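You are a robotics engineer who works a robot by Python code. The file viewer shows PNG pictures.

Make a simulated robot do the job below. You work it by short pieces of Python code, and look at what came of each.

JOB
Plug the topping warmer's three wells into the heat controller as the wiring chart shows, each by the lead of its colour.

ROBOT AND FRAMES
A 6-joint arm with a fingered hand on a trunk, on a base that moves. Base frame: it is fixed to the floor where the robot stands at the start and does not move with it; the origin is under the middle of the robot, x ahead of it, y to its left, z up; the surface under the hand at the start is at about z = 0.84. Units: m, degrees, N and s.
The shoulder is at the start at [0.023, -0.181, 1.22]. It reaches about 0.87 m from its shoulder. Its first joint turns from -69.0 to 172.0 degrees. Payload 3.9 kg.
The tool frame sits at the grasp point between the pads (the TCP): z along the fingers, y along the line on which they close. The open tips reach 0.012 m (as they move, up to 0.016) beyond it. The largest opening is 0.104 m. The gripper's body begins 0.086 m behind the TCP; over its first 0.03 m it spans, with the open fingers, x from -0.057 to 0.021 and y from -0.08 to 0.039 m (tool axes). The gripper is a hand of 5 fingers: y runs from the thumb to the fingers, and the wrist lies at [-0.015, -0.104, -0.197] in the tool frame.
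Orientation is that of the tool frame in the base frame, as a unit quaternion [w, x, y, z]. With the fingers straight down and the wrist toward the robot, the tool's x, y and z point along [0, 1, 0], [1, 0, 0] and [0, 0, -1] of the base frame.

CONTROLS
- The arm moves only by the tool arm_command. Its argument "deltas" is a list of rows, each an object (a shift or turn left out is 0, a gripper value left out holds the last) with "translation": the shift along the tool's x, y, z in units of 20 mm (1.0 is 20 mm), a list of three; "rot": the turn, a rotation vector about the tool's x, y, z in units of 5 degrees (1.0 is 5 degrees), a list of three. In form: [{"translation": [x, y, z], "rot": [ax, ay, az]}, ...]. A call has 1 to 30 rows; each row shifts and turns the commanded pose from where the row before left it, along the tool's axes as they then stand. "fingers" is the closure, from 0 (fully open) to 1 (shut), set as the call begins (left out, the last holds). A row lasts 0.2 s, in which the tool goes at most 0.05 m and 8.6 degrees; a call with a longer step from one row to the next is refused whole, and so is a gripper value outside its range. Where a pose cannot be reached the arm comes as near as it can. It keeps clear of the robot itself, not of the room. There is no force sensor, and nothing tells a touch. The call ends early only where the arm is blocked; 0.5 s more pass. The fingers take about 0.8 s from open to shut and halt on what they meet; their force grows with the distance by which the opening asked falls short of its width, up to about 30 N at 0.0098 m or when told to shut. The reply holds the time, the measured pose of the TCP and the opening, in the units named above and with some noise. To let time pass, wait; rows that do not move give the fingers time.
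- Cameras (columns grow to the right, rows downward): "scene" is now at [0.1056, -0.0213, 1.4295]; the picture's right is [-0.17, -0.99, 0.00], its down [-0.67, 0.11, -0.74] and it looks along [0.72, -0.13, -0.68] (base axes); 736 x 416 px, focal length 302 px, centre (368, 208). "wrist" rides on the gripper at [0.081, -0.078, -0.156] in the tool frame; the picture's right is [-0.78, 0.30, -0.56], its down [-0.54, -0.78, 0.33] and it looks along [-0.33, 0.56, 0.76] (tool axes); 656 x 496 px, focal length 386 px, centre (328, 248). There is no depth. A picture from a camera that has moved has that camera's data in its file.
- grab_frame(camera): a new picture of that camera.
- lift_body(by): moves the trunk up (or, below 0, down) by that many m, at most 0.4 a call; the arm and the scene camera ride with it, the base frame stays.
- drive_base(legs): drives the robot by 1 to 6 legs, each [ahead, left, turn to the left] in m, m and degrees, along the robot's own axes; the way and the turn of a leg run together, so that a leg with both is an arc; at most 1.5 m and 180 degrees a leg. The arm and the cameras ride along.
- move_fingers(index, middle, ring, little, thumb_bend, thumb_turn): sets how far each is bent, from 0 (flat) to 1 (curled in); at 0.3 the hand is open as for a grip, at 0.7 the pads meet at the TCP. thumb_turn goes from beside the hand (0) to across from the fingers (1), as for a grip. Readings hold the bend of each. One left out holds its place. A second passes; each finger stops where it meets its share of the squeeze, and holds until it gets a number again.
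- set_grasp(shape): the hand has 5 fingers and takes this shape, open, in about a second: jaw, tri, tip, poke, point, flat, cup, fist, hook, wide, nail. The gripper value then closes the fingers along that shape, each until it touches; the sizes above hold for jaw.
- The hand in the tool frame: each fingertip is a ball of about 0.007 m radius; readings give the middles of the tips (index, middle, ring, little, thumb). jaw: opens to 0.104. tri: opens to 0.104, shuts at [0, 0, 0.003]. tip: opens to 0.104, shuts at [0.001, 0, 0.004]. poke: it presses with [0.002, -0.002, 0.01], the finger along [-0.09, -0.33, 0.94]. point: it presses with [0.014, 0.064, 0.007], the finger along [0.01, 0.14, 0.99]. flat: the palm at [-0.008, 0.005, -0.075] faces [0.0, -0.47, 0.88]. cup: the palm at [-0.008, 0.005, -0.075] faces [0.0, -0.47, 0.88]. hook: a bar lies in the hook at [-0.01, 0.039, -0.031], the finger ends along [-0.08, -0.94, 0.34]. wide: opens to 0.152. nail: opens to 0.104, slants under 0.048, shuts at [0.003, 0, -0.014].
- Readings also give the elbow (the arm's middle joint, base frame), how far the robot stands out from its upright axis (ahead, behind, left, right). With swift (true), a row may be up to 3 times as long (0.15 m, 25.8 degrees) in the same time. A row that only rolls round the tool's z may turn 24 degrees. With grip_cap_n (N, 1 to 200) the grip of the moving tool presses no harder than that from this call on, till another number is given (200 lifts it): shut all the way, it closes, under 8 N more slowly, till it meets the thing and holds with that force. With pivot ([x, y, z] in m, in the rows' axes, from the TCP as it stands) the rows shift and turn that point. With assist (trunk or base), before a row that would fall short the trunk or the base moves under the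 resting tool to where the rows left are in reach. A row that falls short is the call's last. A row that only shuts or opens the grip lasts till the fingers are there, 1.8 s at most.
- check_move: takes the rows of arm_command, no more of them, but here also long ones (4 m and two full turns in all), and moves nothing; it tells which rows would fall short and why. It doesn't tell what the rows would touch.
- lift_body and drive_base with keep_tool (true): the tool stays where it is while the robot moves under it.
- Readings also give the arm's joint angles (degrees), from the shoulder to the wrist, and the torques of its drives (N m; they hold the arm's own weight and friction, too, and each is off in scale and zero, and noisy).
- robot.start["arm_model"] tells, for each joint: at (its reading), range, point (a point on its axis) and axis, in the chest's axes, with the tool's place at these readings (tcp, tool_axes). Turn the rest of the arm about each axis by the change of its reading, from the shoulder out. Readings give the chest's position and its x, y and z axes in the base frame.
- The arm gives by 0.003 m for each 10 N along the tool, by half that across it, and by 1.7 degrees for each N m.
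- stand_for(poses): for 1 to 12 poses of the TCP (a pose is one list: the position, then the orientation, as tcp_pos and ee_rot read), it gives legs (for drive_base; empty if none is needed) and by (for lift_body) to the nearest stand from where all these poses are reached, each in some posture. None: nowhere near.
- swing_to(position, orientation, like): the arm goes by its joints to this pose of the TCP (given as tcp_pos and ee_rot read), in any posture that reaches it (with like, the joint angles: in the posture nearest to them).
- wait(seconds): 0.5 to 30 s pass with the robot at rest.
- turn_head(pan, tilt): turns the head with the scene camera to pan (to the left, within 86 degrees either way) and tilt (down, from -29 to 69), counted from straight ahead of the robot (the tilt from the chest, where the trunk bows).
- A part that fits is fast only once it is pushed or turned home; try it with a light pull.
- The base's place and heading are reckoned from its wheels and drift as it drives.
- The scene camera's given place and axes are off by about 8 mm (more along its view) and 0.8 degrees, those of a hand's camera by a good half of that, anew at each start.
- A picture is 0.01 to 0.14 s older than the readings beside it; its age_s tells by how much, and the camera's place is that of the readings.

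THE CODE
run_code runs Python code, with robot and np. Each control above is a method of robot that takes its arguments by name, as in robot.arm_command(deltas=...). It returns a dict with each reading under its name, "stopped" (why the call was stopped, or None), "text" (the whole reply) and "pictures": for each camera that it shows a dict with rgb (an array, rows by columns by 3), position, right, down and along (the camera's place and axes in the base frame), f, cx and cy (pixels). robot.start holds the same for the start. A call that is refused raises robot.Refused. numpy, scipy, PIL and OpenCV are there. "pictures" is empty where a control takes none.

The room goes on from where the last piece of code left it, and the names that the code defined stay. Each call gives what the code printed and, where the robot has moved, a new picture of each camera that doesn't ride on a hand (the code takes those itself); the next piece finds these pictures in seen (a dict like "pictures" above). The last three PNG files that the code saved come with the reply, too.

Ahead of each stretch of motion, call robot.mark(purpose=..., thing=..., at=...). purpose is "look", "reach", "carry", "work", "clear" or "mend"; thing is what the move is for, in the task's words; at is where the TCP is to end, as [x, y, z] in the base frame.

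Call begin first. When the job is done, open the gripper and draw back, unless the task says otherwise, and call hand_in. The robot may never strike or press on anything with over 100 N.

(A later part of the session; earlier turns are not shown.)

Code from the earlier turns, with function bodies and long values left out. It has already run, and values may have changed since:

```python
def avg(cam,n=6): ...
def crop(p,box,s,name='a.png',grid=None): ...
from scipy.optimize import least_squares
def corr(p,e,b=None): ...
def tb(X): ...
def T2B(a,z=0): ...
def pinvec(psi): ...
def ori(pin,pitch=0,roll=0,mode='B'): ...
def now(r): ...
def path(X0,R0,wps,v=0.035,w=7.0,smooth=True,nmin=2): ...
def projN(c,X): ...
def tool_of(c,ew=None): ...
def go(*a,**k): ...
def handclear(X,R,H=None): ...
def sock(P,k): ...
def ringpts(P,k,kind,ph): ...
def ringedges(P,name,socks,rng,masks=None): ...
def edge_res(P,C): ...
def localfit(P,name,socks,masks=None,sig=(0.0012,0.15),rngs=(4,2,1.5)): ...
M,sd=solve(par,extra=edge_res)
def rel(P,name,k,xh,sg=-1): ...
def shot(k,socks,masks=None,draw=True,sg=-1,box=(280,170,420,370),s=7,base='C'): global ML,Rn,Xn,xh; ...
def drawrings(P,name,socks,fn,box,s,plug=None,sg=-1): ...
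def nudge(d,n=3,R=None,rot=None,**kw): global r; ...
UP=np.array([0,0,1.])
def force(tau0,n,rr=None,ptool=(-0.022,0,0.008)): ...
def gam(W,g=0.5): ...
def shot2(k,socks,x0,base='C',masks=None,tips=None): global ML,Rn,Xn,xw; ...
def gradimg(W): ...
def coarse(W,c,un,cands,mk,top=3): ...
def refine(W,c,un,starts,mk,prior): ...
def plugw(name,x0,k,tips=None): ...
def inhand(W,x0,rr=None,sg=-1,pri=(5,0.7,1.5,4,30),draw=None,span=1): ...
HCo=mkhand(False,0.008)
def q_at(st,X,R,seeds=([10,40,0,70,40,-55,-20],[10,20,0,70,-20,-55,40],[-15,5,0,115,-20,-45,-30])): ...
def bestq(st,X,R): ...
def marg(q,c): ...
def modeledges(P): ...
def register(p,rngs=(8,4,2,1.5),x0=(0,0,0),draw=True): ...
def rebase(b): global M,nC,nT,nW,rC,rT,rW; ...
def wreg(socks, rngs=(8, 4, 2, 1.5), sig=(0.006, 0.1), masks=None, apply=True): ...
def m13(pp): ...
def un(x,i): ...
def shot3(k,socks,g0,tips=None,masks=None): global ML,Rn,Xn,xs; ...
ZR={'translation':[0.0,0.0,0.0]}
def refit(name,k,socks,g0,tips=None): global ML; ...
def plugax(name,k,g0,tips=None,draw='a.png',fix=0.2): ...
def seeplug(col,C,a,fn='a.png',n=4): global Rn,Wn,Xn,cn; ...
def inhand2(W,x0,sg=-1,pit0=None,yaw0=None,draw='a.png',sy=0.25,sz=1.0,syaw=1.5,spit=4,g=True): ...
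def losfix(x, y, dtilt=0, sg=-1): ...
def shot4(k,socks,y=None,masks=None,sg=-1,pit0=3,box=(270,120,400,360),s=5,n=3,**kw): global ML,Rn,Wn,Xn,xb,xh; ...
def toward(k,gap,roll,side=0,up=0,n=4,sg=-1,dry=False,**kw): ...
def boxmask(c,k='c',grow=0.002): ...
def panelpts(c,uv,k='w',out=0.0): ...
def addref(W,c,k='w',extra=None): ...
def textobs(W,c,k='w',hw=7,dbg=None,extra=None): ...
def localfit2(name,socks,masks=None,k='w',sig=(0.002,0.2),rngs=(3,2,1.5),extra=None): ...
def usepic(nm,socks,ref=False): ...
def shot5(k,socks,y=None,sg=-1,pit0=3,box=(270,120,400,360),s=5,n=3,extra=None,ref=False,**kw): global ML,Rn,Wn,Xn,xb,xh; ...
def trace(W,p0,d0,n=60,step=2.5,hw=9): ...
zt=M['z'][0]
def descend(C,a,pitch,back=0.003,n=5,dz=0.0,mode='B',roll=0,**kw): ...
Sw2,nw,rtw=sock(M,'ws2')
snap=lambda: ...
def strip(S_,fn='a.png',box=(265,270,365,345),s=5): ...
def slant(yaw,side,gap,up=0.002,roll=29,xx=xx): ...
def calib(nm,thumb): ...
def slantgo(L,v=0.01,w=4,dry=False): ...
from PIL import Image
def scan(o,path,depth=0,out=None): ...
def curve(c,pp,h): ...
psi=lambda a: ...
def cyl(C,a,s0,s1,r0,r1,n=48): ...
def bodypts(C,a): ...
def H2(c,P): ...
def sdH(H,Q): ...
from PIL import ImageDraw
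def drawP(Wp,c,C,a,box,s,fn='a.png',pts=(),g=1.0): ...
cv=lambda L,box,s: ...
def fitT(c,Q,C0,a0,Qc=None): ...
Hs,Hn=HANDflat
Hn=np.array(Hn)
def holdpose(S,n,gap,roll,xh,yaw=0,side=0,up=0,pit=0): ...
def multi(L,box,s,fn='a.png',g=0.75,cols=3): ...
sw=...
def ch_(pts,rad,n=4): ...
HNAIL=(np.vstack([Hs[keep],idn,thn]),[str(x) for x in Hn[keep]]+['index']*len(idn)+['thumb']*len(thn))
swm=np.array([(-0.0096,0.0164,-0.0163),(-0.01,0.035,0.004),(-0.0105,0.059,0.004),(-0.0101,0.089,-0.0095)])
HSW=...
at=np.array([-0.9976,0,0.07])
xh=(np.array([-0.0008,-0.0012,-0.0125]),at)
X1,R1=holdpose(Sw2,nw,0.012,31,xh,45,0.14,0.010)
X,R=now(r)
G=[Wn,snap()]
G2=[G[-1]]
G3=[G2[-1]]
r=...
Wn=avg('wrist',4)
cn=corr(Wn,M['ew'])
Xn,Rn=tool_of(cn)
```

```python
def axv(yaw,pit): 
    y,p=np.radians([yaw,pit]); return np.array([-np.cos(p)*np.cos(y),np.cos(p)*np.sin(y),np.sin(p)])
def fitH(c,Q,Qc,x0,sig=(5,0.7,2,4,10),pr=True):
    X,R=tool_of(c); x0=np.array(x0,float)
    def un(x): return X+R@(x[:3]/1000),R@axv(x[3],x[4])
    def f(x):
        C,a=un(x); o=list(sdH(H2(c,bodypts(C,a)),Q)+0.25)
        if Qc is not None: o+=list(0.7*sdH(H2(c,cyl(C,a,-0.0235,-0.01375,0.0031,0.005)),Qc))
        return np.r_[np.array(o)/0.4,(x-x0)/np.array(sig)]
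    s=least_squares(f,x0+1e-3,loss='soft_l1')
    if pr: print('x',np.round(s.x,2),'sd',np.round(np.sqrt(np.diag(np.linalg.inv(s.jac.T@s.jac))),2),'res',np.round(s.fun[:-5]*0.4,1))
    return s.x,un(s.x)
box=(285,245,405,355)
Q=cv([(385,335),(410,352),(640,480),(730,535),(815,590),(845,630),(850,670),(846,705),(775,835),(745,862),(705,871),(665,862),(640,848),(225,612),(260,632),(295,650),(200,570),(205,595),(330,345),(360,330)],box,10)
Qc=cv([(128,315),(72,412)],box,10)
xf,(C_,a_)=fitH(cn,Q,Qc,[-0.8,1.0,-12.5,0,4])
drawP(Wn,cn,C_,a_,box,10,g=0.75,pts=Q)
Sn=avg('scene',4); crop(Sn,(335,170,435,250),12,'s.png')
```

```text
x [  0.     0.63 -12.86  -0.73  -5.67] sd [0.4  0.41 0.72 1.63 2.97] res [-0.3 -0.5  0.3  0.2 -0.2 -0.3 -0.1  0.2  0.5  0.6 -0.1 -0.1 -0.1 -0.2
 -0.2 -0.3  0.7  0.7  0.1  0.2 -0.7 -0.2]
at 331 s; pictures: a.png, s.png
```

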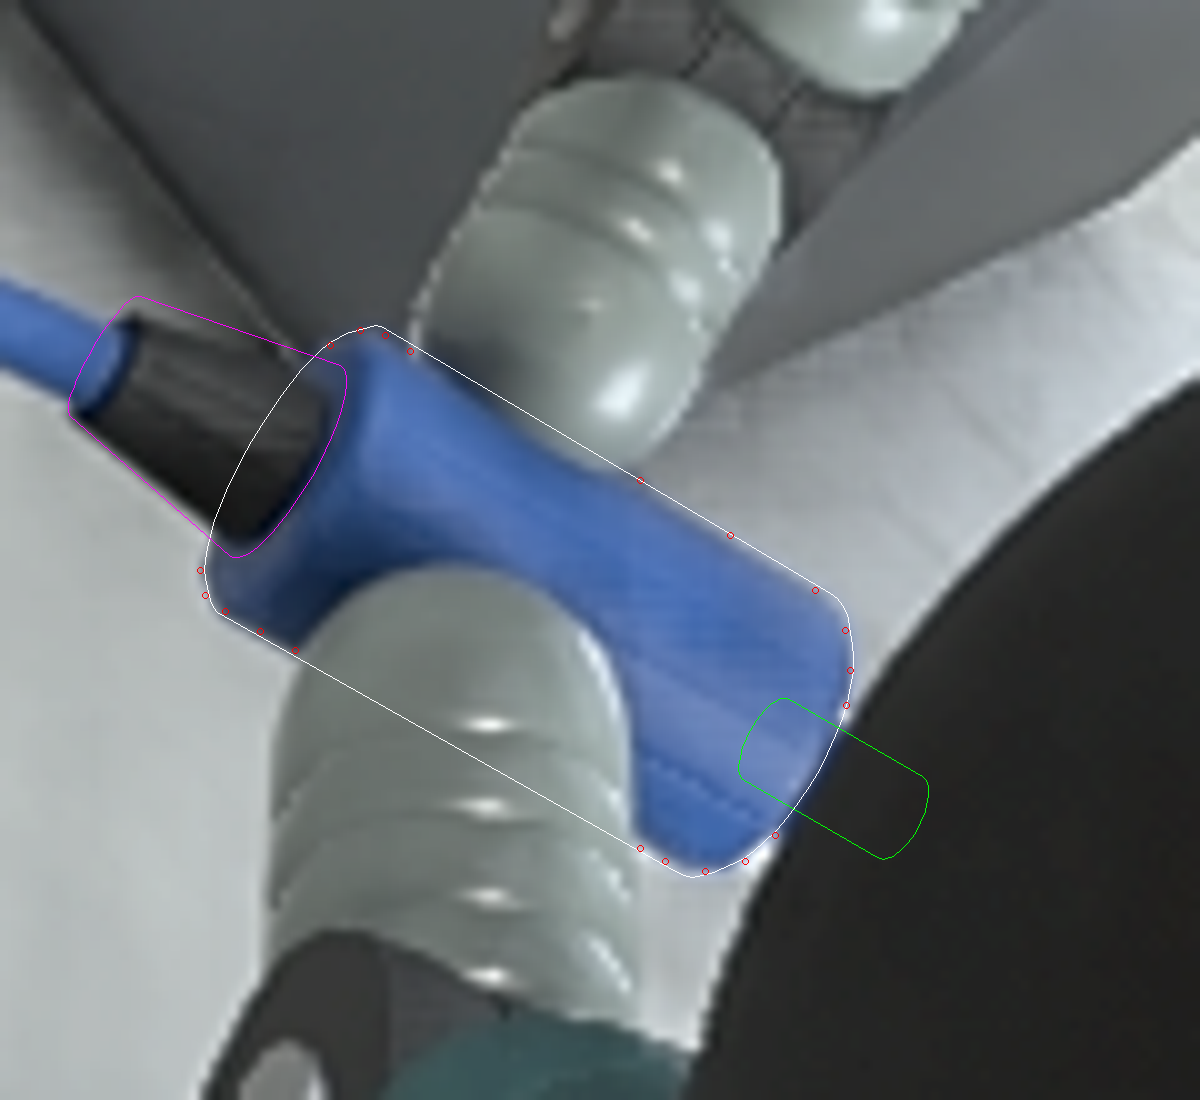

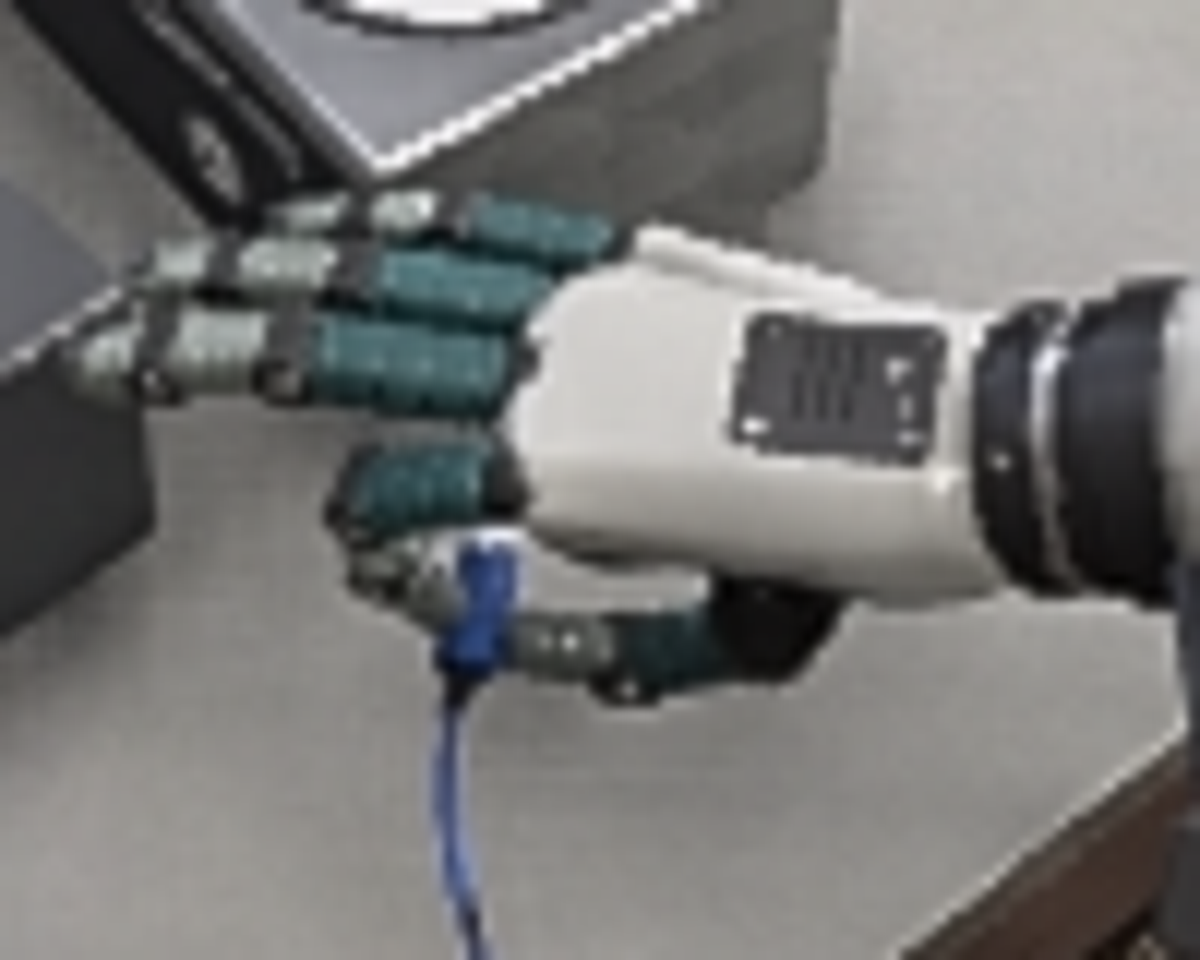

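```python
print(M.keys())
cs_=corr(Sn,M['es'])
for yaw,pit in [(-0.73,-5.67),(4,1),(6,4),(-4,-10)]:
    a=Rn@axv(yaw,pit); C=Xn+Rn@(xf[:3]/1000)
    q=projN(cs_,np.array([C+a*0.01375,C-a*0.01375,C-a*0.0235])); w_=projN(cn,np.array([C+a*0.01375,C-a*0.01375]))
    d=q[2]-q[0]; print(yaw,pit,np.round((q-[335,170]+0.5)*12),'scene dir',round(np.degrees(np.arctan2(-d[0],d[1])),1),'wrist dir',round(np.degrees(np.arctan2(*(w_[0]-w_[1])[::-1])),1),'len',round(np.linalg.norm(w_[0]-w_[1]),1))
im=Sn['rgb'].astype(float); b=im[...,2]-0.5*(im[...,0]+im[...,1])
np.set_printoptions(linewidth=200)
print(np.round(b[213:236,368:382]).astype(int))
print(np.round(im[222:236,368:382].mean(-1)).astype(int))
crop(Sn,(360,208,390,245),28,'s.png')
```

```text
dict_keys(['es', 'ew', 'A', 'z', 't', 'w', 'c', 'ws', 'cs', 'k', 'chBR', 'chBL', 'chFL', 'chFR', 'r1', 'r2', 'y1', 'y2', 'b1', 'b2', 'chTR', 'chTL', 'v', 'B', '_P0', '_W0', '_P1', '_P2', '_P3', '_W3', '_P4', '_W4', '_W6', 'ring', '_We', '_Wd'])
-0.73 -5.67 [[496. 578.]
 [463. 687.]
 [451. 727.]] scene dir 16.9 wrist dir 30.1 len 55.7
4 1 [[488. 578.]
 [471. 687.]
 [465. 727.]] scene dir 9.0 wrist dir 29.0 len 52.2
6 4 [[485. 579.]
 [475. 686.]
 [471. 726.]] scene dir 5.3 wrist dir 28.6 len 50.4
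-4 -10 [[501. 578.]
 [458. 687.]
 [442. 726.]] scene dir 21.8 wrist dir 30.9 len 57.3
[[ 8  6  6  6  6  6  6  6  4  2 -2 -4 -6 -7]
 [ 2  2  1  2  4  8 12 14 12  6  2 -3 -6 -6]
 [-2 -1  0  2  6 14 24 28 27 19  8  0 -4 -6]
 [-3 -2 -1  1  7 24 38 45 44 34 16  2 -4 -4]
 [-4 -2  0  1  8 26 46 55 54 43 21  3 -3 -5]
 [-4 -3 -2  0  8 25 46 58 57 44 20  2 -4 -4]
 [-4 -3 -3 -2  4 21 42 56 56 42 16  0 -3 -5]
 [-4 -3 -2 -2  5 20 44 56 53 34 12  0 -2 -4]
 [-4 -3 -1  1 12 30 50 56 47 26  8  0 -2 -2]
 [-4 -2  0  8 24 42 59 59 42 19  5 -1 -2 -2]
 [-4 -2  2 15 33 52 62 58 40 16  4 -2 -3 -3]
 [-3 -3  2 14 30 46 55 51 34 14  2 -2 -3 -4]
 [-4 -4  0  6 18 26 33 34 22 10  2 -2 -3 -2]
 [-5 -5 -3  0  6  9 12 12  7  2 -1 -3 -3 -4]
 [-4 -3 -4  0  2  2  1  0 -2 -3 -3 -4 -4 -4]
 [-4 -4 -2  2  7  5  0 -4 -4 -4 -3 -4 -4 -4]
 [-4 -4 -2  8 14 10  2 -4 -4 -4 -3 -4 -3 -4]
 [-5 -4  0 12 20 13  0 -4 -4 -4 -4 -4 -4 -4]
 [-4 -4  1 15 24 12  0 -4 -4 -4 -3 -4 -4 -4]
 [-4 -3  4 20 26 14 -1 -5 -4 -3 -3 -4 -4 -4]
 [-4 -3  8 26 30 14  0 -4 -4 -4 -3 -4 -4 -4]
 [-5 -3 10 29 34 17  0 -4 -4 -4 -4 -4 -4 -3]
 [-6 -2 10 32 37 18  0 -4 -5 -5 -4 -3 -4 -4]]
[[149 135  86  47  40  55  71  77  63  62  82  87  87  60]
 [136 139 153  79  44  63  78  77  42  47  72  84 122  80]
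 [134 136 148  51  39  67  72  74  47  41  61  63  70  60]
 [133 133 143  52  13  28  31  38  54  46  54  49  52  51]
 [133 135 138 114  32  20  24  47 101 103 102  71  69  54]
 [132 130 133 129  35  20  64 123 116 112 112 108 115 116]
 [132 130 132 109  29  38 111 120 114 112 110 107 105 109]
 [133 131 132 107  56  89 127 116 112 113 115 111 108 112]
 [135 134 136 128  68 125 124 114 110 113 115 113 112 112]
 [138 134 137 131  72 132 122 116 113 114 114 111 115 116]
 [140 138 139 117  76 145 124 124 122 120 122 117 122 123]
 [140 138 143 103  78 144 121 122 123 124 122 121 119 119]
 [141 139 143 106  81 143 130 131 128 129 129 128 130 130]
 [141 137 144 106  86 143 133 130 127 127 127 126 127 127]]
at 331 s; pictures: s.png
```

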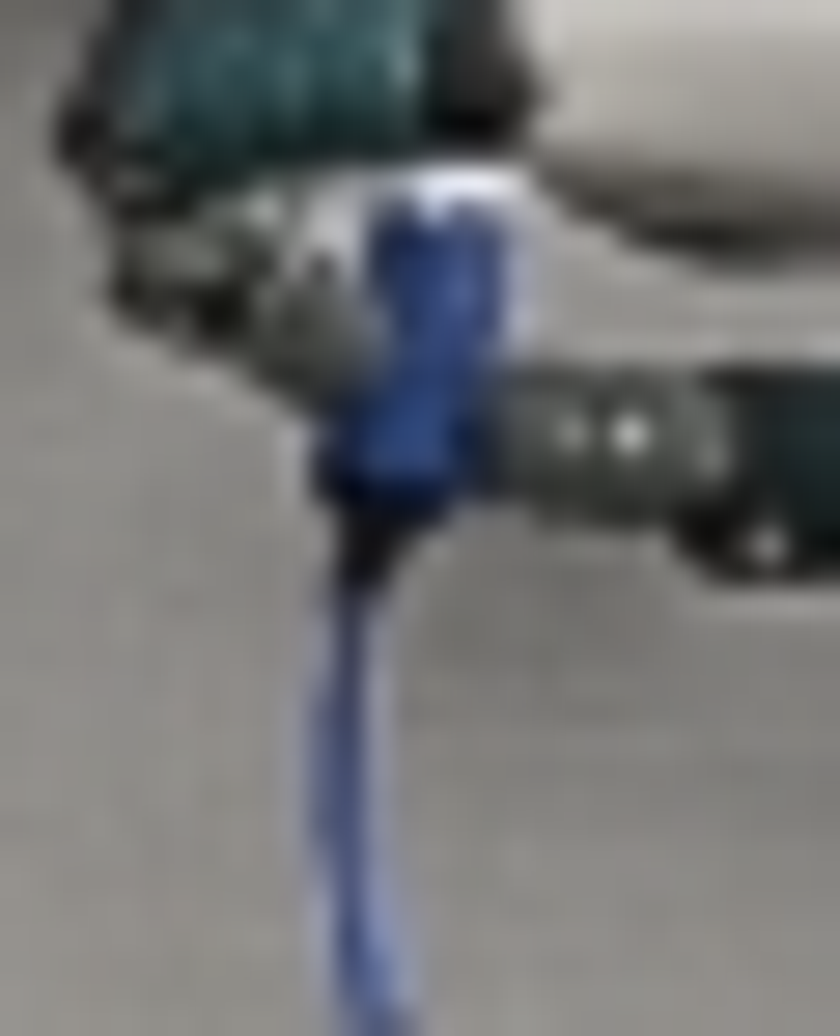

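```python
def mknail(rr):
    ft=np.array(rr['fingertips'])
    idn=ch_([(0.006,0.022,-0.078),(0.004,0.040,-0.043),(0.003,0.030,-0.023),ft[0]],[0.011,0.0095,0.009,0.007])
    thn=ch_([(0.004,-0.035,-0.095),(0.003,-0.043,-0.062),(0.003,-0.043,-0.04),(0.002,-0.031,-0.017),ft[4]],[0.018,0.018,0.012,0.010,0.0075])
    L=[idn,thn]; nm=['index']*len(idn)+['thumb']*len(thn)
    for n_,b,t in (('middle',(-0.011,0.024,-0.077),ft[1]),('ring',(-0.028,0.02,-0.078),ft[2]),('little',(-0.044,0.012,-0.082),ft[3])):
        c=ch_([b,t],[0.0095,0.007],n=14); L.append(c); nm+=[n_]*len(c)
    keep=np.isin(Hn,['palm','camera','flange']); L.append(Hs[keep]); nm+=[str(x) for x in Hn[keep]]
    return np.vstack(L),nm
HNAIL=mknail(r)
im=Image.fromarray(Sn['rgb'].astype(np.uint8)).crop((335,170,435,250)).resize((1200,960),Image.BICUBIC); d=ImageDraw.Draw(im)
P=Xn+HNAIL[0][:,:3]@Rn.T; q=projN(cs_,P); dep=(P-np.array(cs_['position']))@np.array(cs_['along'])
for (u,v),rad,z,n_ in zip(q,HNAIL[0][:,3],dep,HNAIL[1]):
    R_=rad*302/z*12; u=(u-335+0.5)*12; v=(v-170+0.5)*12; d.ellipse((u-R_,v-R_,u+R_,v+R_),outline={'palm':'yellow','thumb':'red'}.get(n_,'cyan'))
im.save('s.png')
import itertools
out=[]
for pin_,pp_,roll,yaw in itertools.product((-3.5,4,8,12,16,20),(0,-3,-6),(28,31,34,37),(0,3,6)):
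    xh_=(np.array([0,0.0008,-0.0128]),axv(0,pin_)); m=99;hh={}
    for gap in (0.0015,-0.002):
        X_,R_=holdpose(Sw2,nw,gap,roll,xh_,yaw,0,0,pp_); h=handclear(X_,R_,HNAIL)
        for k,v in h.items():
            if v[1]<hh.get(k,('',99))[1]: hh[k]=v
    m=min(v[1] for v in hh.values()); out.append((m,pin_,pp_,roll,yaw,{str(k):v for k,v in hh.items() if v[1]<8}))
for pin_ in (-3.5,4,8,12,16,20):
    for o in sorted([o for o in out if o[1]==pin_],key=lambda o:-o[0])[:4]: print(o)
```

```text
(-13, -3.5, 0, 28, 3, {'little': ('lids', -13), 'middle': ('warmer', 1), 'palm': ('lids', -7), 'ring': ('warmer', -7), 'thumb': ('warmer', -2)})
(-13, -3.5, 0, 28, 6, {'little': ('lids', -13), 'middle': ('warmer', 2), 'palm': ('lids', -8), 'ring': ('warmer', -7), 'thumb': ('warmer', -6)})
(-13, -3.5, 0, 31, 3, {'little': ('lids', -13), 'middle': ('warmer', 2), 'palm': ('lids', -7), 'ring': ('warmer', -3), 'thumb': ('warmer', -2)})
(-13, -3.5, 0, 31, 6, {'little': ('lids', -13), 'middle': ('warmer', 3), 'palm': ('lids', -8), 'ring': ('warmer', -3), 'thumb': ('warmer', -6)})
(-5, 4, 0, 28, 6, {'little': ('lids', -5), 'palm': ('lids', 2), 'ring': ('warmer', -4), 'thumb': ('warmer', 2)})
(-5, 4, 0, 31, 3, {'little': ('lids', -5), 'middle': ('warmer', 6), 'palm': ('warmer', 0), 'ring': ('warmer', 0), 'thumb': ('warmer', 5)})
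(-5, 4, 0, 31, 6, {'little': ('lids', -5), 'palm': ('warmer', 0), 'ring': ('warmer', 0), 'thumb': ('warmer', 1)})
(-5, 4, 0, 34, 3, {'little': ('lids', -5), 'middle': ('warmer', 7), 'palm': ('warmer', -2), 'ring': ('warmer', 3), 'thumb': ('warmer', 5)})
(-1, 8, 0, 31, 3, {'little': ('lids', -1), 'middle': ('warmer', 7), 'palm': ('warmer', 2), 'ring': ('warmer', 2)})
(-1, 8, 0, 31, 6, {'little': ('lids', -1), 'palm': ('warmer', 2), 'ring': ('warmer', 2), 'thumb': ('warmer', 5)})
(-1, 8, 0, 34, 3, {'little': ('lids', -1), 'palm': ('warmer', -1), 'ring': ('warmer', 4)})
(-1, 8, 0, 34, 6, {'little': ('lids', -1), 'palm': ('warmer', -1), 'ring': ('warmer', 4), 'thumb': ('warmer', 5)})
(3, 12, 0, 31, 6, {'little': ('lids', 3), 'palm': ('warmer', 3), 'ring': ('warmer', 4)})
(2, 12, 0, 31, 3, {'little': ('lids', 2), 'middle': ('warmer', 7), 'palm': ('ctrl', 4), 'ring': ('warmer', 4), 'thumb': ('ctrl', 5)})
(2, 12, 0, 34, 3, {'little': ('lids', 3), 'palm': ('warmer', 2), 'ring': ('warmer', 6), 'thumb': ('ctrl', 6)})
(0, 12, 0, 28, 3, {'little': ('warmer', 2), 'middle': ('warmer', 7), 'palm': ('ctrl', 5), 'ring': ('warmer', 0), 'thumb': ('ctrl', 3)})
(4, 16, -3, 31, 6, {'little': ('lids', 4), 'palm': ('ctrl', 5), 'ring': ('warmer', 5), 'thumb': ('ctrl', 6)})
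(3, 16, -3, 34, 6, {'little': ('lids', 4), 'palm': ('warmer', 3), 'ring': ('warmer', 7), 'thumb': ('ctrl', 7)})
(2, 16, 0, 28, 6, {'little': ('warmer', 5), 'palm': ('ctrl', 3), 'ring': ('warmer', 2), 'thumb': ('ctrl', 2)})
(2, 16, -3, 31, 3, {'little': ('lids', 4), 'middle': ('warmer', 5), 'palm': ('ctrl', 2), 'ring': ('warmer', 5), 'thumb': ('ctrl', 2)})
(3, 20, -6, 31, 6, {'little': ('lids', 5), 'middle': ('warmer', 7), 'palm': ('ctrl', 4), 'ring': ('warmer', 6), 'thumb': ('ctrl', 3)})
(2, 20, -6, 28, 6, {'little': ('lids', 4), 'middle': ('warmer', 7), 'palm': ('ctrl', 6), 'ring': ('warmer', 2), 'thumb': ('ctrl', 2)})
(2, 20, -6, 34, 6, {'little': ('lids', 5), 'palm': ('ctrl', 2), 'thumb': ('ctrl', 4)})
(1, 20, -6, 37, 6, {'little': ('lids', 5), 'palm': ('ctrl', 1), 'thumb': ('ctrl', 5)})
at 331 s; pictures: s.png
```

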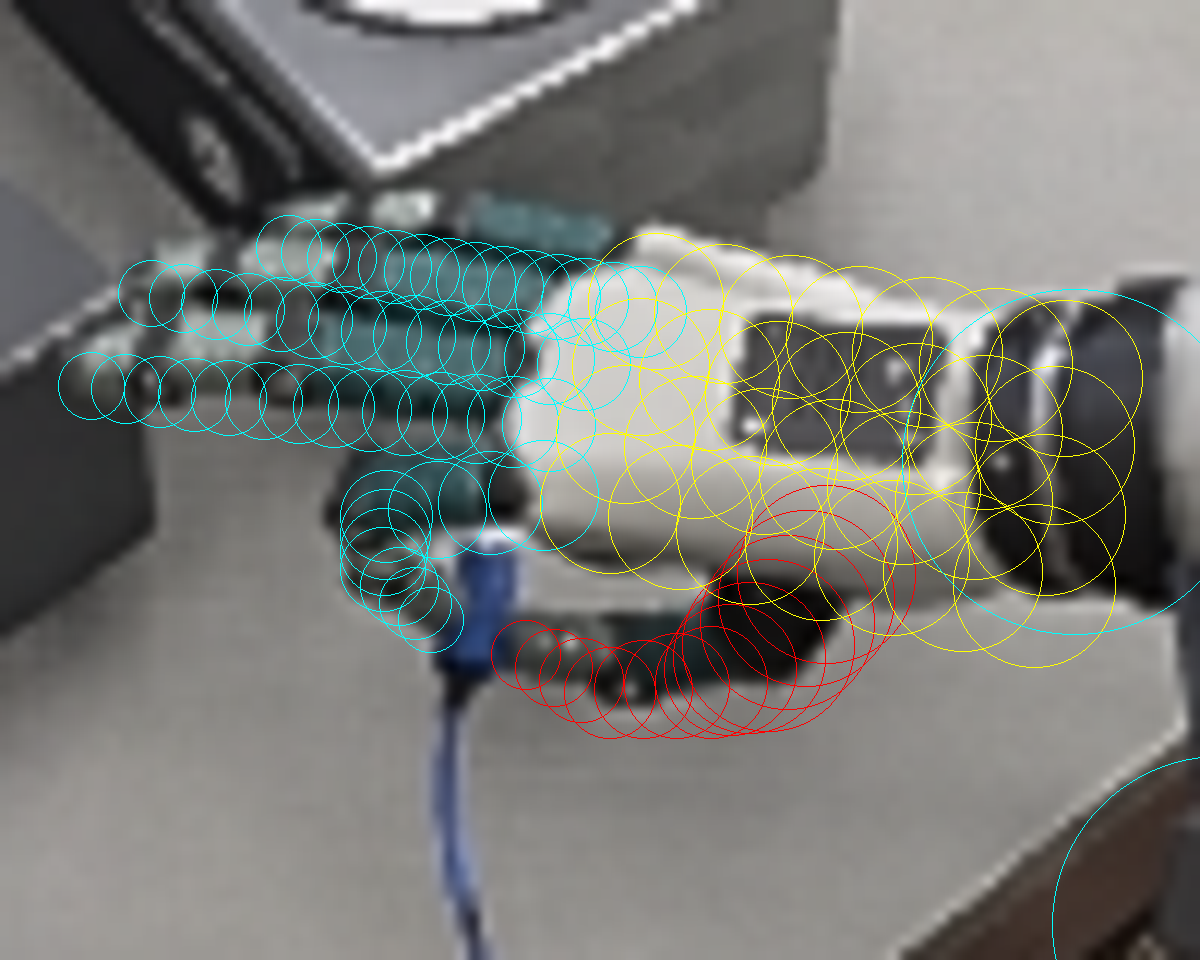

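```python
HAND=HNAIL
Ct=np.array([0,0.0008,-0.0128])
Rd=ori(pinvec(-47),17,0); Pd=T2B((0.488,0.213),zt+0.0072); Xd=Pd-Rd@Ct
X,R=now(r)
w=[(Xd+UP*0.016,Rd)]
go(w,v=0.012,w=5,dry=True)
XX,RR=path(X,R,w+[(Xd,Rd)],v=0.012,w=5)[:2]
for a,b in zip(XX,RR): print({str(k):v for k,v in handclear(a,b).items() if v[1]<20})
```

```text
rows 9 ikerr 0.1 arm (0.091, 'table', 'wrist', 0) hand (0.013, 'ctrl', 'ring', 2) 
 qmin [ -9.  26.   0.  94.  43. -63. -74.] qmax [ -6.  40.   0. 109. 101. -44. -54.] dqmax 9.0
every row is in reach
{'middle': ('ctrl', 18), 'ring': ('ctrl', 16)}
{'middle': ('ctrl', 19), 'ring': ('ctrl', 17)}
{'ring': ('ctrl', 18)}
{}
{}
{}
{}
{}
{'thumb': ('table', 19)}
{'index': ('table', 13), 'thumb': ('table', 14)}
{'index': ('table', 4), 'middle': ('table', 11), 'thumb': ('table', 5)}
{'index': ('table', -1), 'middle': ('table', 6), 'thumb': ('table', 1)}
at 331 s; pictures: scene
```

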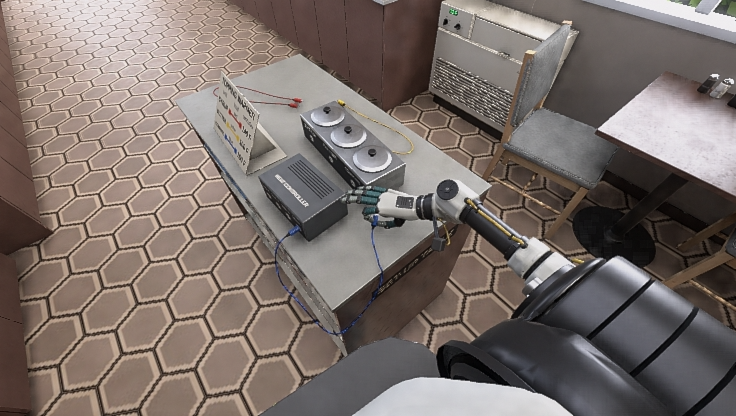

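```python
import scipy.ndimage as ndi
def chroma(Wp,col='blue'):
    im=Wp['rgb'].astype(float); R_,G_,B_=im[...,0],im[...,1],im[...,2]
    return {'blue':B_-0.5*(R_+G_)-np.maximum(G_-R_-40,0)*0,'red':R_-0.5*(G_+B_),'yellow':0.5*(R_+G_)-B_}[col]
def masknail(q,tips,c):
    X,R=tool_of(c); m=np.zeros(len(q),bool); cp=np.array(c['position']); al=np.array(c['along'])
    th=np.array(tips[4]); ix=np.array(tips[0])
    for p,rad in [(th+t*np.array([0.0,-0.02,-0.002]),0.0085) for t in np.linspace(0,1,6)]+[(ix,0.0082)]:
        P=X+R@p; u=projN(c,P[None])[0]; m|=np.linalg.norm(q-u,axis=1)<rad*386/((P-cp)@al)
    return m
def track(Wp,c,x0,col='blue',tips=None,sig=(5,0.7,2,3,10),prior=None,rngs=(6,3,2),pr=True,extra=None,draw=None,box=(285,245,405,355),s=8):
    ch=chroma(Wp,col); lum=Wp['rgb'].astype(float).mean(-1); X,R=tool_of(c); x=np.array(x0,float); prior=x.copy() if prior is None else np.array(prior,float)
    un=lambda x:(X+R@(x[:3]/1000),R@axv(x[3],x[4]))
    for rg in rngs:
        C,a=un(x); H=H2(c,bodypts(C,a)); Hc=H2(c,cyl(C,a,-0.0235,-0.01375,0.0035,0.0055))
        Hh=np.vstack([H,H[:1]]); L=np.r_[0,np.cumsum(np.linalg.norm(np.diff(Hh,axis=0),axis=1))]; t=np.arange(0,L[-1],1.5)
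        f=lambda t:np.c_[np.interp(t%L[-1],L,Hh[:,0]),np.interp(t%L[-1],L,Hh[:,1])]
        p=f(t); tg=f(t+1)-f(t-1); n=np.c_[tg[:,1],-tg[:,0]]; n/=np.linalg.norm(n,axis=1)[:,None]; n*=np.sign(((p-H.mean(0))*n).sum(1))[:,None]
        ok=sdH(Hc,p)>2.5
        if tips is not None: ok&=~masknail(p,tips,c)
        if extra is not None: ok&=~extra(p)
        Q=[]; ss=np.arange(-rg-3,rg+3.01,0.25)
        for pi,ni in zip(p[ok],n[ok]):
            pts=pi+ss[:,None]*ni; v=ndi.map_coordinates(ch,pts.T[::-1],order=1)
            hi,lo=v[:len(v)//2].max(),v[len(v)//2:].min()
            if hi-lo<18: continue
            j=np.where((v[:-1]>=(hi+lo)/2)&(v[1:]<(hi+lo)/2))[0]
            if len(j)==0: continue
            j=j[-1]; sj=ss[j]+0.25*(v[j]-(hi+lo)/2)/(v[j]-v[j+1])
            if abs(sj)>rg: continue
            qq=pi+sj*ni; o=qq+3*ni
            if o[0]>355 and lum[int(round(o[1])),int(round(o[0]))]<28 and o[1]>283 and (o[0]-369)*0.83+(o[1]-317)*0.55>-3: continue
            Q.append(qq)
        Q=np.array(Q)
        def g(x):
            C,a=un(x); return np.r_[(sdH(H2(c,bodypts(C,a)),Q)+0.15)/0.7,(x-prior)/np.array(sig)]
        S_=least_squares(g,x+1e-3,loss='soft_l1'); x=S_.x
    if pr:
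        C,a=un(x); w_=projN(c,np.array([C+a*0.01375,C-a*0.01375]))
        print('x',np.round(x,2),'n',len(Q),'rms',round(float(np.sqrt(np.mean((S_.fun[:-5]*0.7)**2))),2),'dir',round(np.degrees(np.arctan2(*(w_[0]-w_[1])[::-1])),1),'len',round(np.linalg.norm(w_[0]-w_[1]),1))
    if draw: drawP(Wp,c,*un(x),box,s,fn=draw,pts=Q,g=0.75)
    return x
xa=track(Wn,cn,[0,0.8,-12.8,1,-3.5],tips=r['fingertips'],draw='b.png')
robot.mark(purpose='work',thing='blue plug',at=list(map(float,Xd)))
go([(Xd+UP*0.012,Rd)],v=0.012,w=5)
def see(n=2):
    global Wn,cn,Xn,Rn
    Wn=avg('wrist',n); cn=corr(Wn,M['ew']); Xn,Rn=tool_of(cn)
see(); print(r['time_s'],r['fingertips'][0],r['fingertips'][4]); xb_=track(Wn,cn,xa,tips=r['fingertips'],draw='a.png')
print('plug centre height',(Xn+Rn@(xb_[:3]/1000))[2]-zt, (np.array(r['tcp_pos'])+Rn@(xb_[:3]/1000))[2]-zt)
```

```text
x [ -1.5    1.65 -10.82   1.26  -1.96] n 37 rms 0.45 dir 30.2 len 53.2
rows 9 ikerr 0.1 arm (0.091, 'table', 'wrist', 0) hand (0.011, 'table', 'index', 9) 
 qmin [ -9.  25.   0.  94.  43. -62. -74.] qmax [ -6.  40.   0. 108. 101. -44. -55.] dqmax 9.0
{'stopped': None, 'time_s': 333.4, 'tcp_pos': [0.8408, 0.242, 0.8484], 'ee_rot': [0.043, 0.951, 0.273, -0.141], 'opening': 0.0075, 'bend': [0.73, 0.04, 0.0, 0.04, 1.0, 1.0], 'joint angles': [-8.4, 25.4, 0.0, 109.0, 43.2, -62.3, -54.7], 'joint torques': [5.82, 6.26, 0.27, 4.59, -0.36, 0.81, 0.02], 'chest position': [1.2724, 0.5391, 1.3416]}
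!! ["joints allow a turn about the tool's z of: [70.0, -70.0]"]
 err mm [-0.   0.8 -0.8] deg [-0.2  -0.19  0.14]
333.4 [0.0026, 0.0123, -0.0128] [0.0031, -0.0106, -0.0148]
x [-2.79  2.26 -7.9   1.81 -4.02] n 37 rms 0.42 dir 28.5 len 53.0
plug centre height 0.014516113320375612 0.014542027846966454
at 333 s; pictures: scene, b.png, a.png
```

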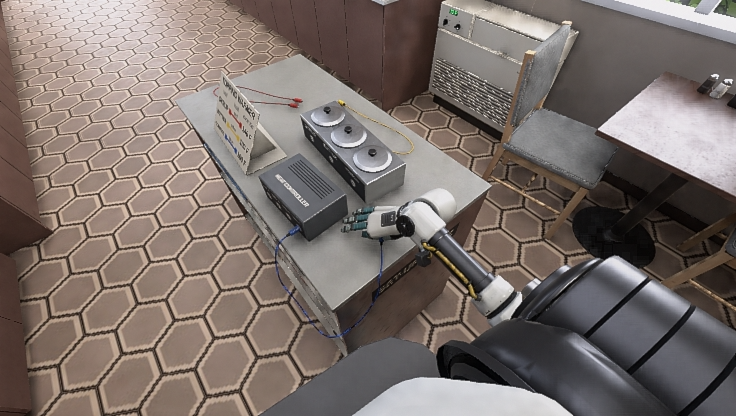

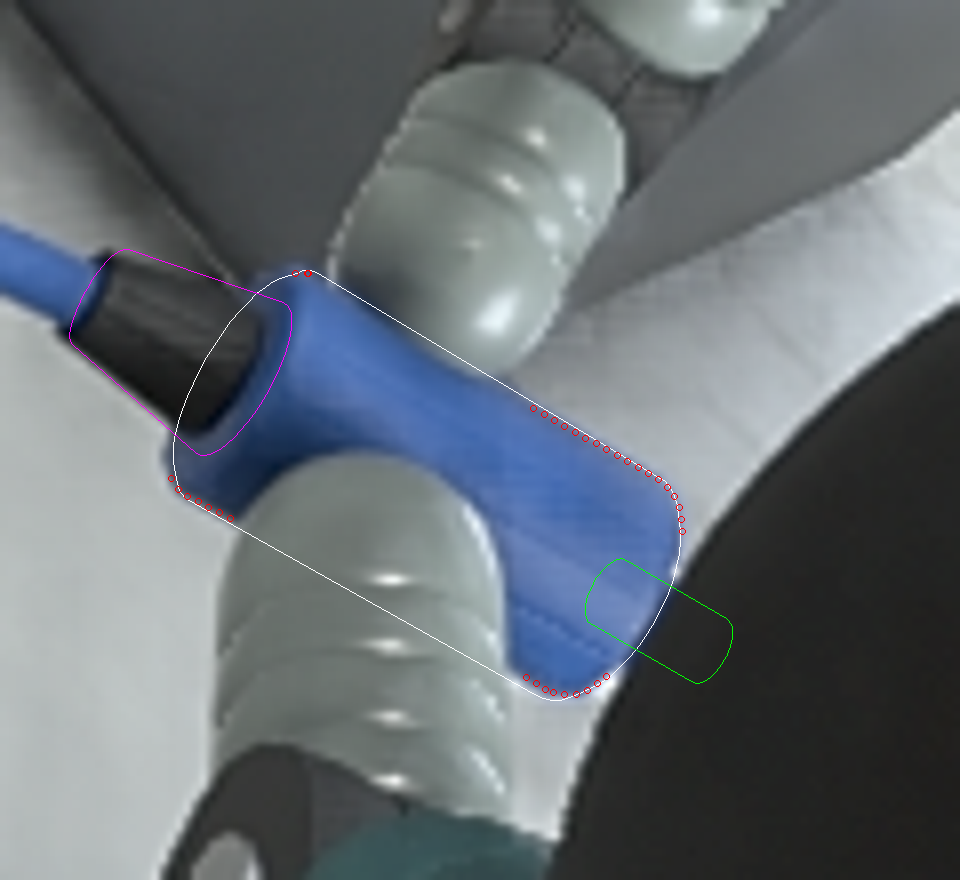

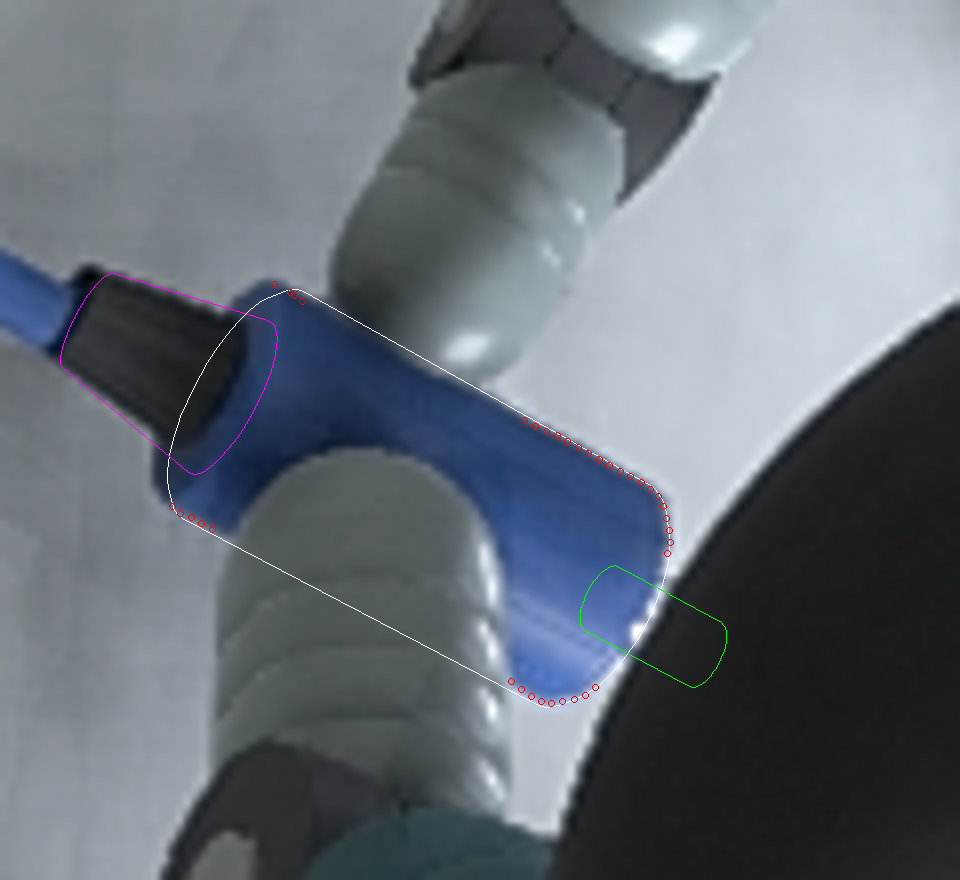

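```python
G=[Wn]
nudge(np.array([0,0,-0.0075]),n=4); G.append(snap()); print(r['tcp_pos'],r['fingertips'][0],r['fingertips'][4])
nudge(np.array([0,0,-0.0035]),n=3); G.append(snap()); print(r['tcp_pos'],r['fingertips'][0],r['fingertips'][4])
multi(G,(285,245,405,355),5,g=0.7)
```

```text
334.5 None 0.0075 [4.07, 5.39, 0.11, 4.05, -0.31, 0.53, 0.03] [0.0026, 0.0123, -0.0128] [0.0031, -0.0106, -0.0148] []
[0.8421, 0.2424, 0.843] [0.0026, 0.0123, -0.0128] [0.0031, -0.0106, -0.0148]
335.4 None 0.007 [3.19, 4.65, 0.15, 2.81, -0.19, -0.14, 0.02] [0.0026, 0.0123, -0.0128] [0.0015, -0.0096, -0.0164] []
[0.8418, 0.2427, 0.8416] [0.0026, 0.0123, -0.0128] [0.0015, -0.0096, -0.0164]
at 336 s; pictures: scene, a.png
```

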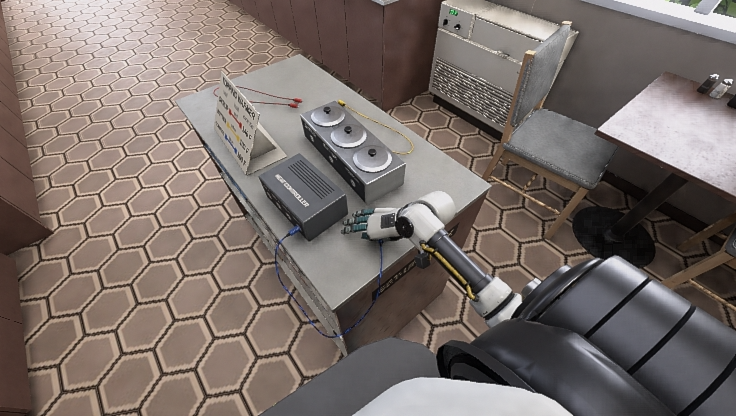

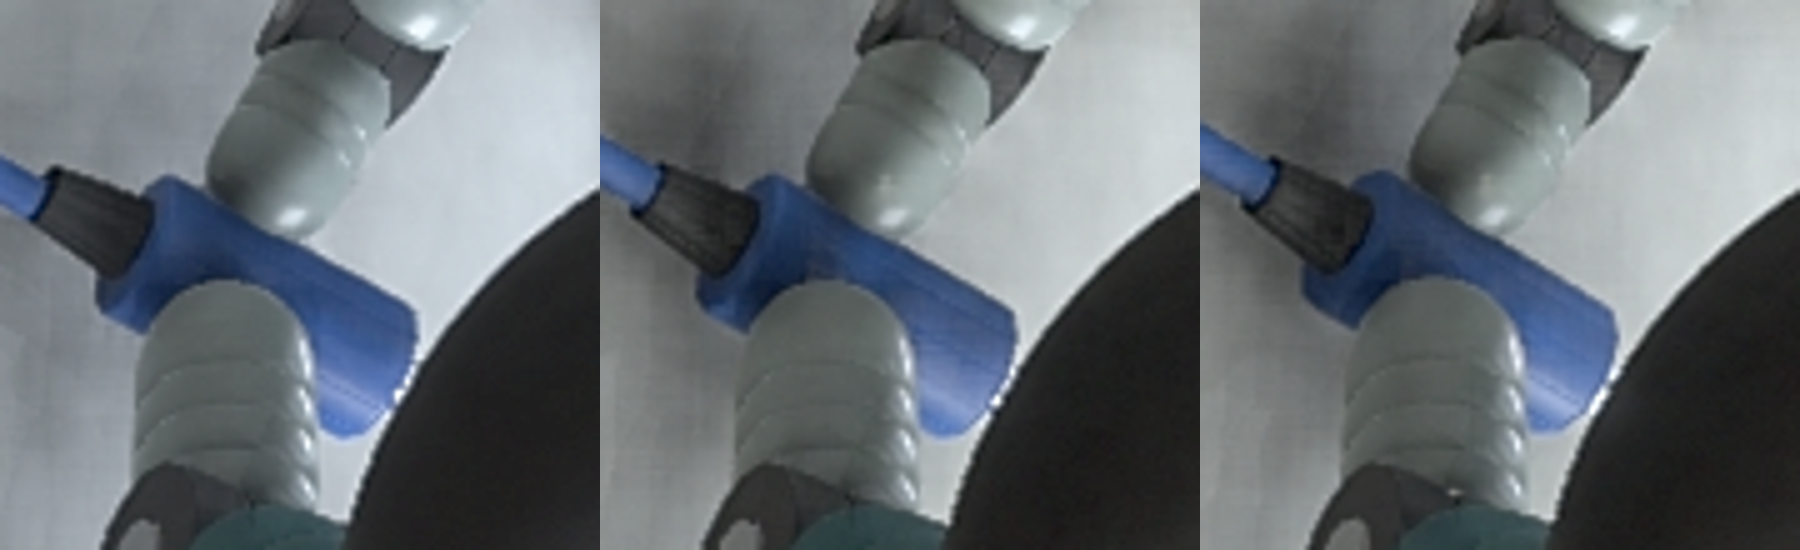

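```python
G=[G[-1]]
r=robot.arm_command(deltas=[ZR]*3,grip_cap_n=4); G.append(snap()); print(r['time_s'],r['shape'],r['tcp_pos'],r['opening'],r['bend'],r['fingertips'][0],r['fingertips'][4],r['joint torques'])
multi(G,(285,245,405,355),6,g=0.7)
```

```text
336.4 fingers [0.8419, 0.2427, 0.8412] 0.0075 [0.73, 0.04, 0.0, 0.04, 1.0, 1.0] [0.0026, 0.0123, -0.0128] [0.0015, -0.0096, -0.0164] [3.26, 4.77, 0.21, 3.22, -0.11, 0.03, 0.07]
at 336 s; pictures: scene, a.png
```

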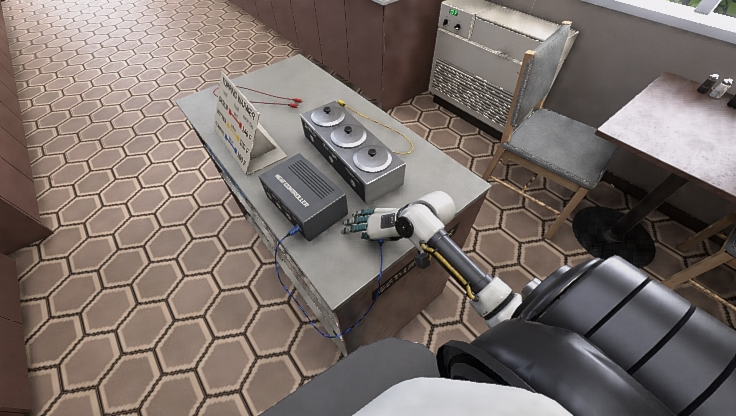

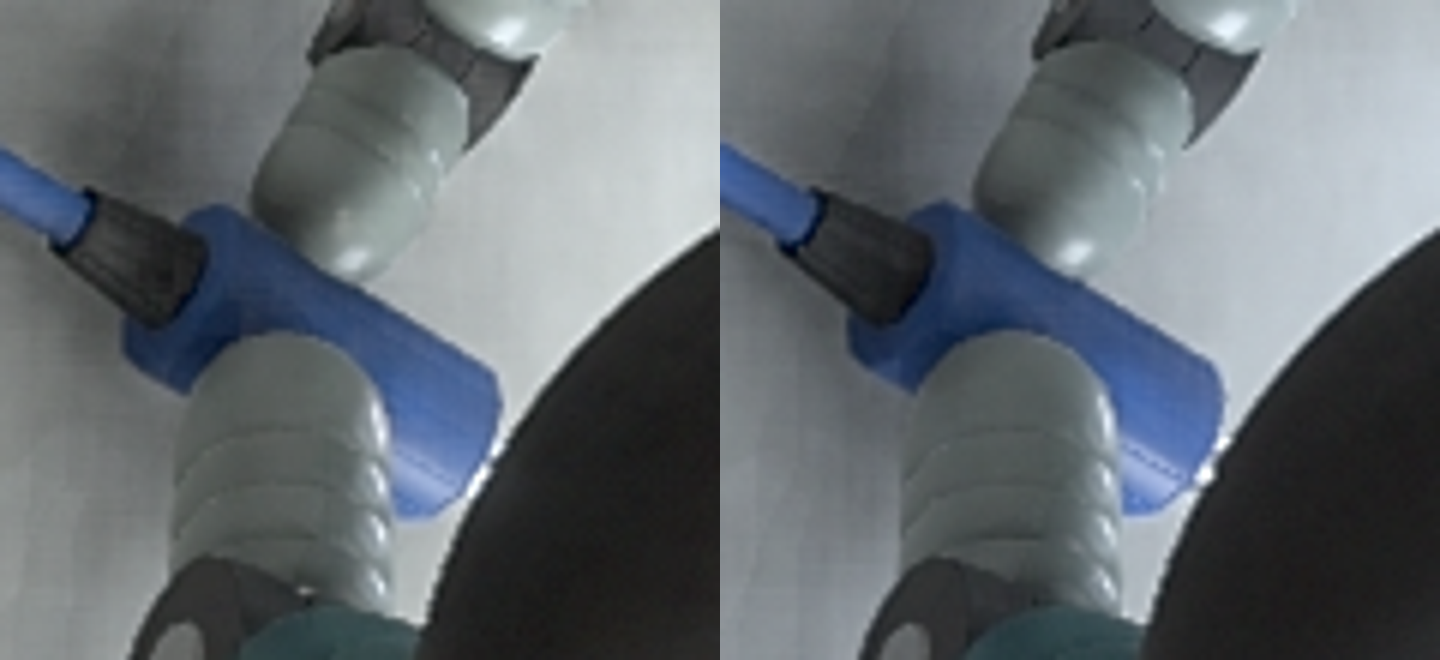

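```python
G=[G[-1]]
r=robot.arm_command(deltas=[ZR]*5,grip_cap_n=2); G.append(snap()); print(r['time_s'],r['shape'],r['tcp_pos'],r['opening'],r['bend'],r['fingertips'][0],r['fingertips'][4],r['joint torques'])
print(r['text'])
multi(G,(285,245,405,355),6,g=0.7)
```

```text
337.5 fingers [0.8415, 0.2418, 0.8416] 0.0081 [0.73, 0.02, 0.0, 0.01, 1.0, 1.0] [0.0035, 0.014, -0.0121] [0.0008, -0.0078, -0.0174] [3.1, 4.71, 0.13, 3.39, -0.06, -0.1, 0.07]
time_s: 337.5
tcp_pos: [0.8415, 0.2418, 0.8416]
ee_rot: [0.044, 0.951, 0.273, -0.141]
opening: 0.0081
shape: fingers
bend: [0.73, 0.02, 0.0, 0.01, 1.0, 1.0]
fingertips: [[0.0035, 0.014, -0.0121], [-0.0105, 0.103, -0.0172], [-0.0316, 0.0982, -0.0246], [-0.0525, 0.0749, -0.035], [0.0008, -0.0078, -0.0174]]
joint angles: [-8.1, 24.6, 0.0, 107.6, 43.1, -61.5, -55.9]
joint torques: [3.1, 4.71, 0.13, 3.39, -0.06, -0.1, 0.07]
elbow: [0.971, 0.6329, 1.0399]
joints allow a turn about the tool's z of: [70.0, -80.0]
trunk travel left (down, up): [-0.445, 0.012]
robot x, y, heading: [1.2673, 0.5095, -112.2]
stands out: [0.495, 0.308, 0.284, 0.399]
chest position: [1.2722, 0.5392, 1.3416]
chest axes: [[-0.374, -0.9274, -0.0005], [0.9274, -0.374, 0.0028], [-0.0028, 0.0006, 1.0]]
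head pan, tilt: [-32.0, 51.9]
at 338 s; pictures: scene, a.png
```

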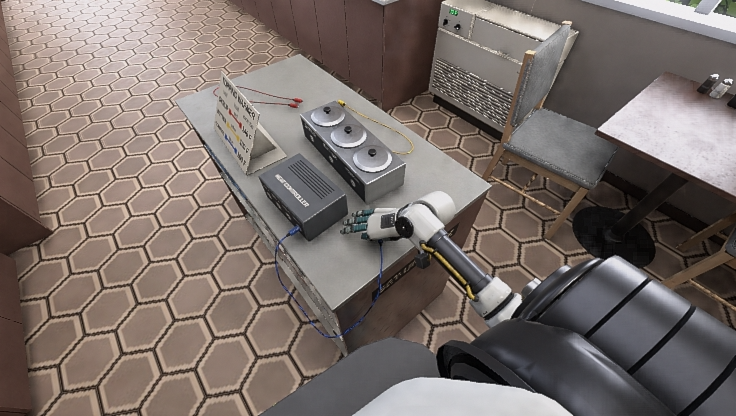

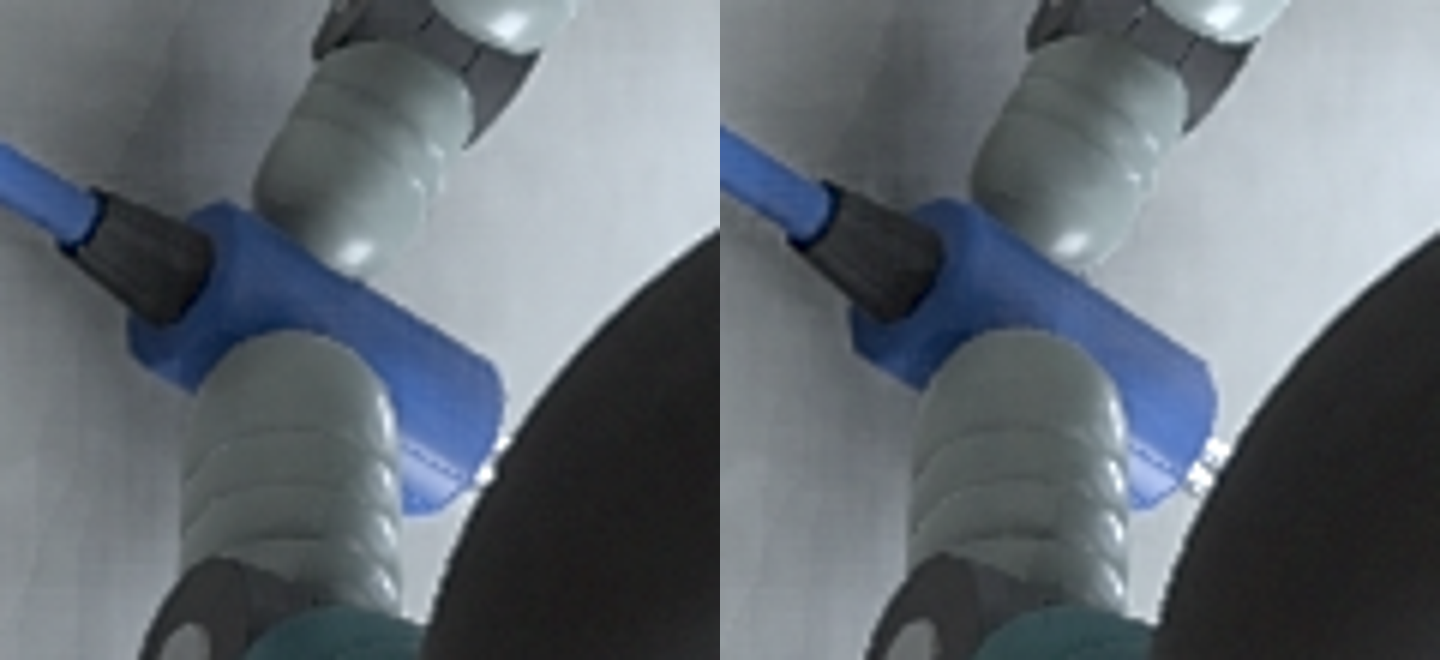

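```python
robot.mark(purpose='mend',thing='blue plug',at=list(map(float,Xd+UP*0.03)))
X,R=now(r)
rows=[{'translation':list(R.T@np.array([0,0,d])/0.02)} for d in (0.006,0.010,0.010,0.006)]
r=robot.arm_command(deltas=rows,fingers=0.75,grip_cap_n=12)
print(r['time_s'],r['shape'],r['tcp_pos'],r['opening'],r['bend'],r['fingertips'])
see(3); drawP(Wn,cn,None,None,(230,230,410,380),7,g=0.75)
```

```text
338.8 nail [0.8414, 0.2419, 0.8701] 0.0262 [0.71, 0.88, 0.92, 0.92, 0.5, 1.0] [[0.0031, 0.0209, -0.0143], [-0.0096, -0.0026, -0.0388], [-0.0245, -0.0083, -0.0493], [-0.0367, -0.0082, -0.0564], [0.0024, -0.0219, -0.0151]]
at 339 s; pictures: scene, a.png
```

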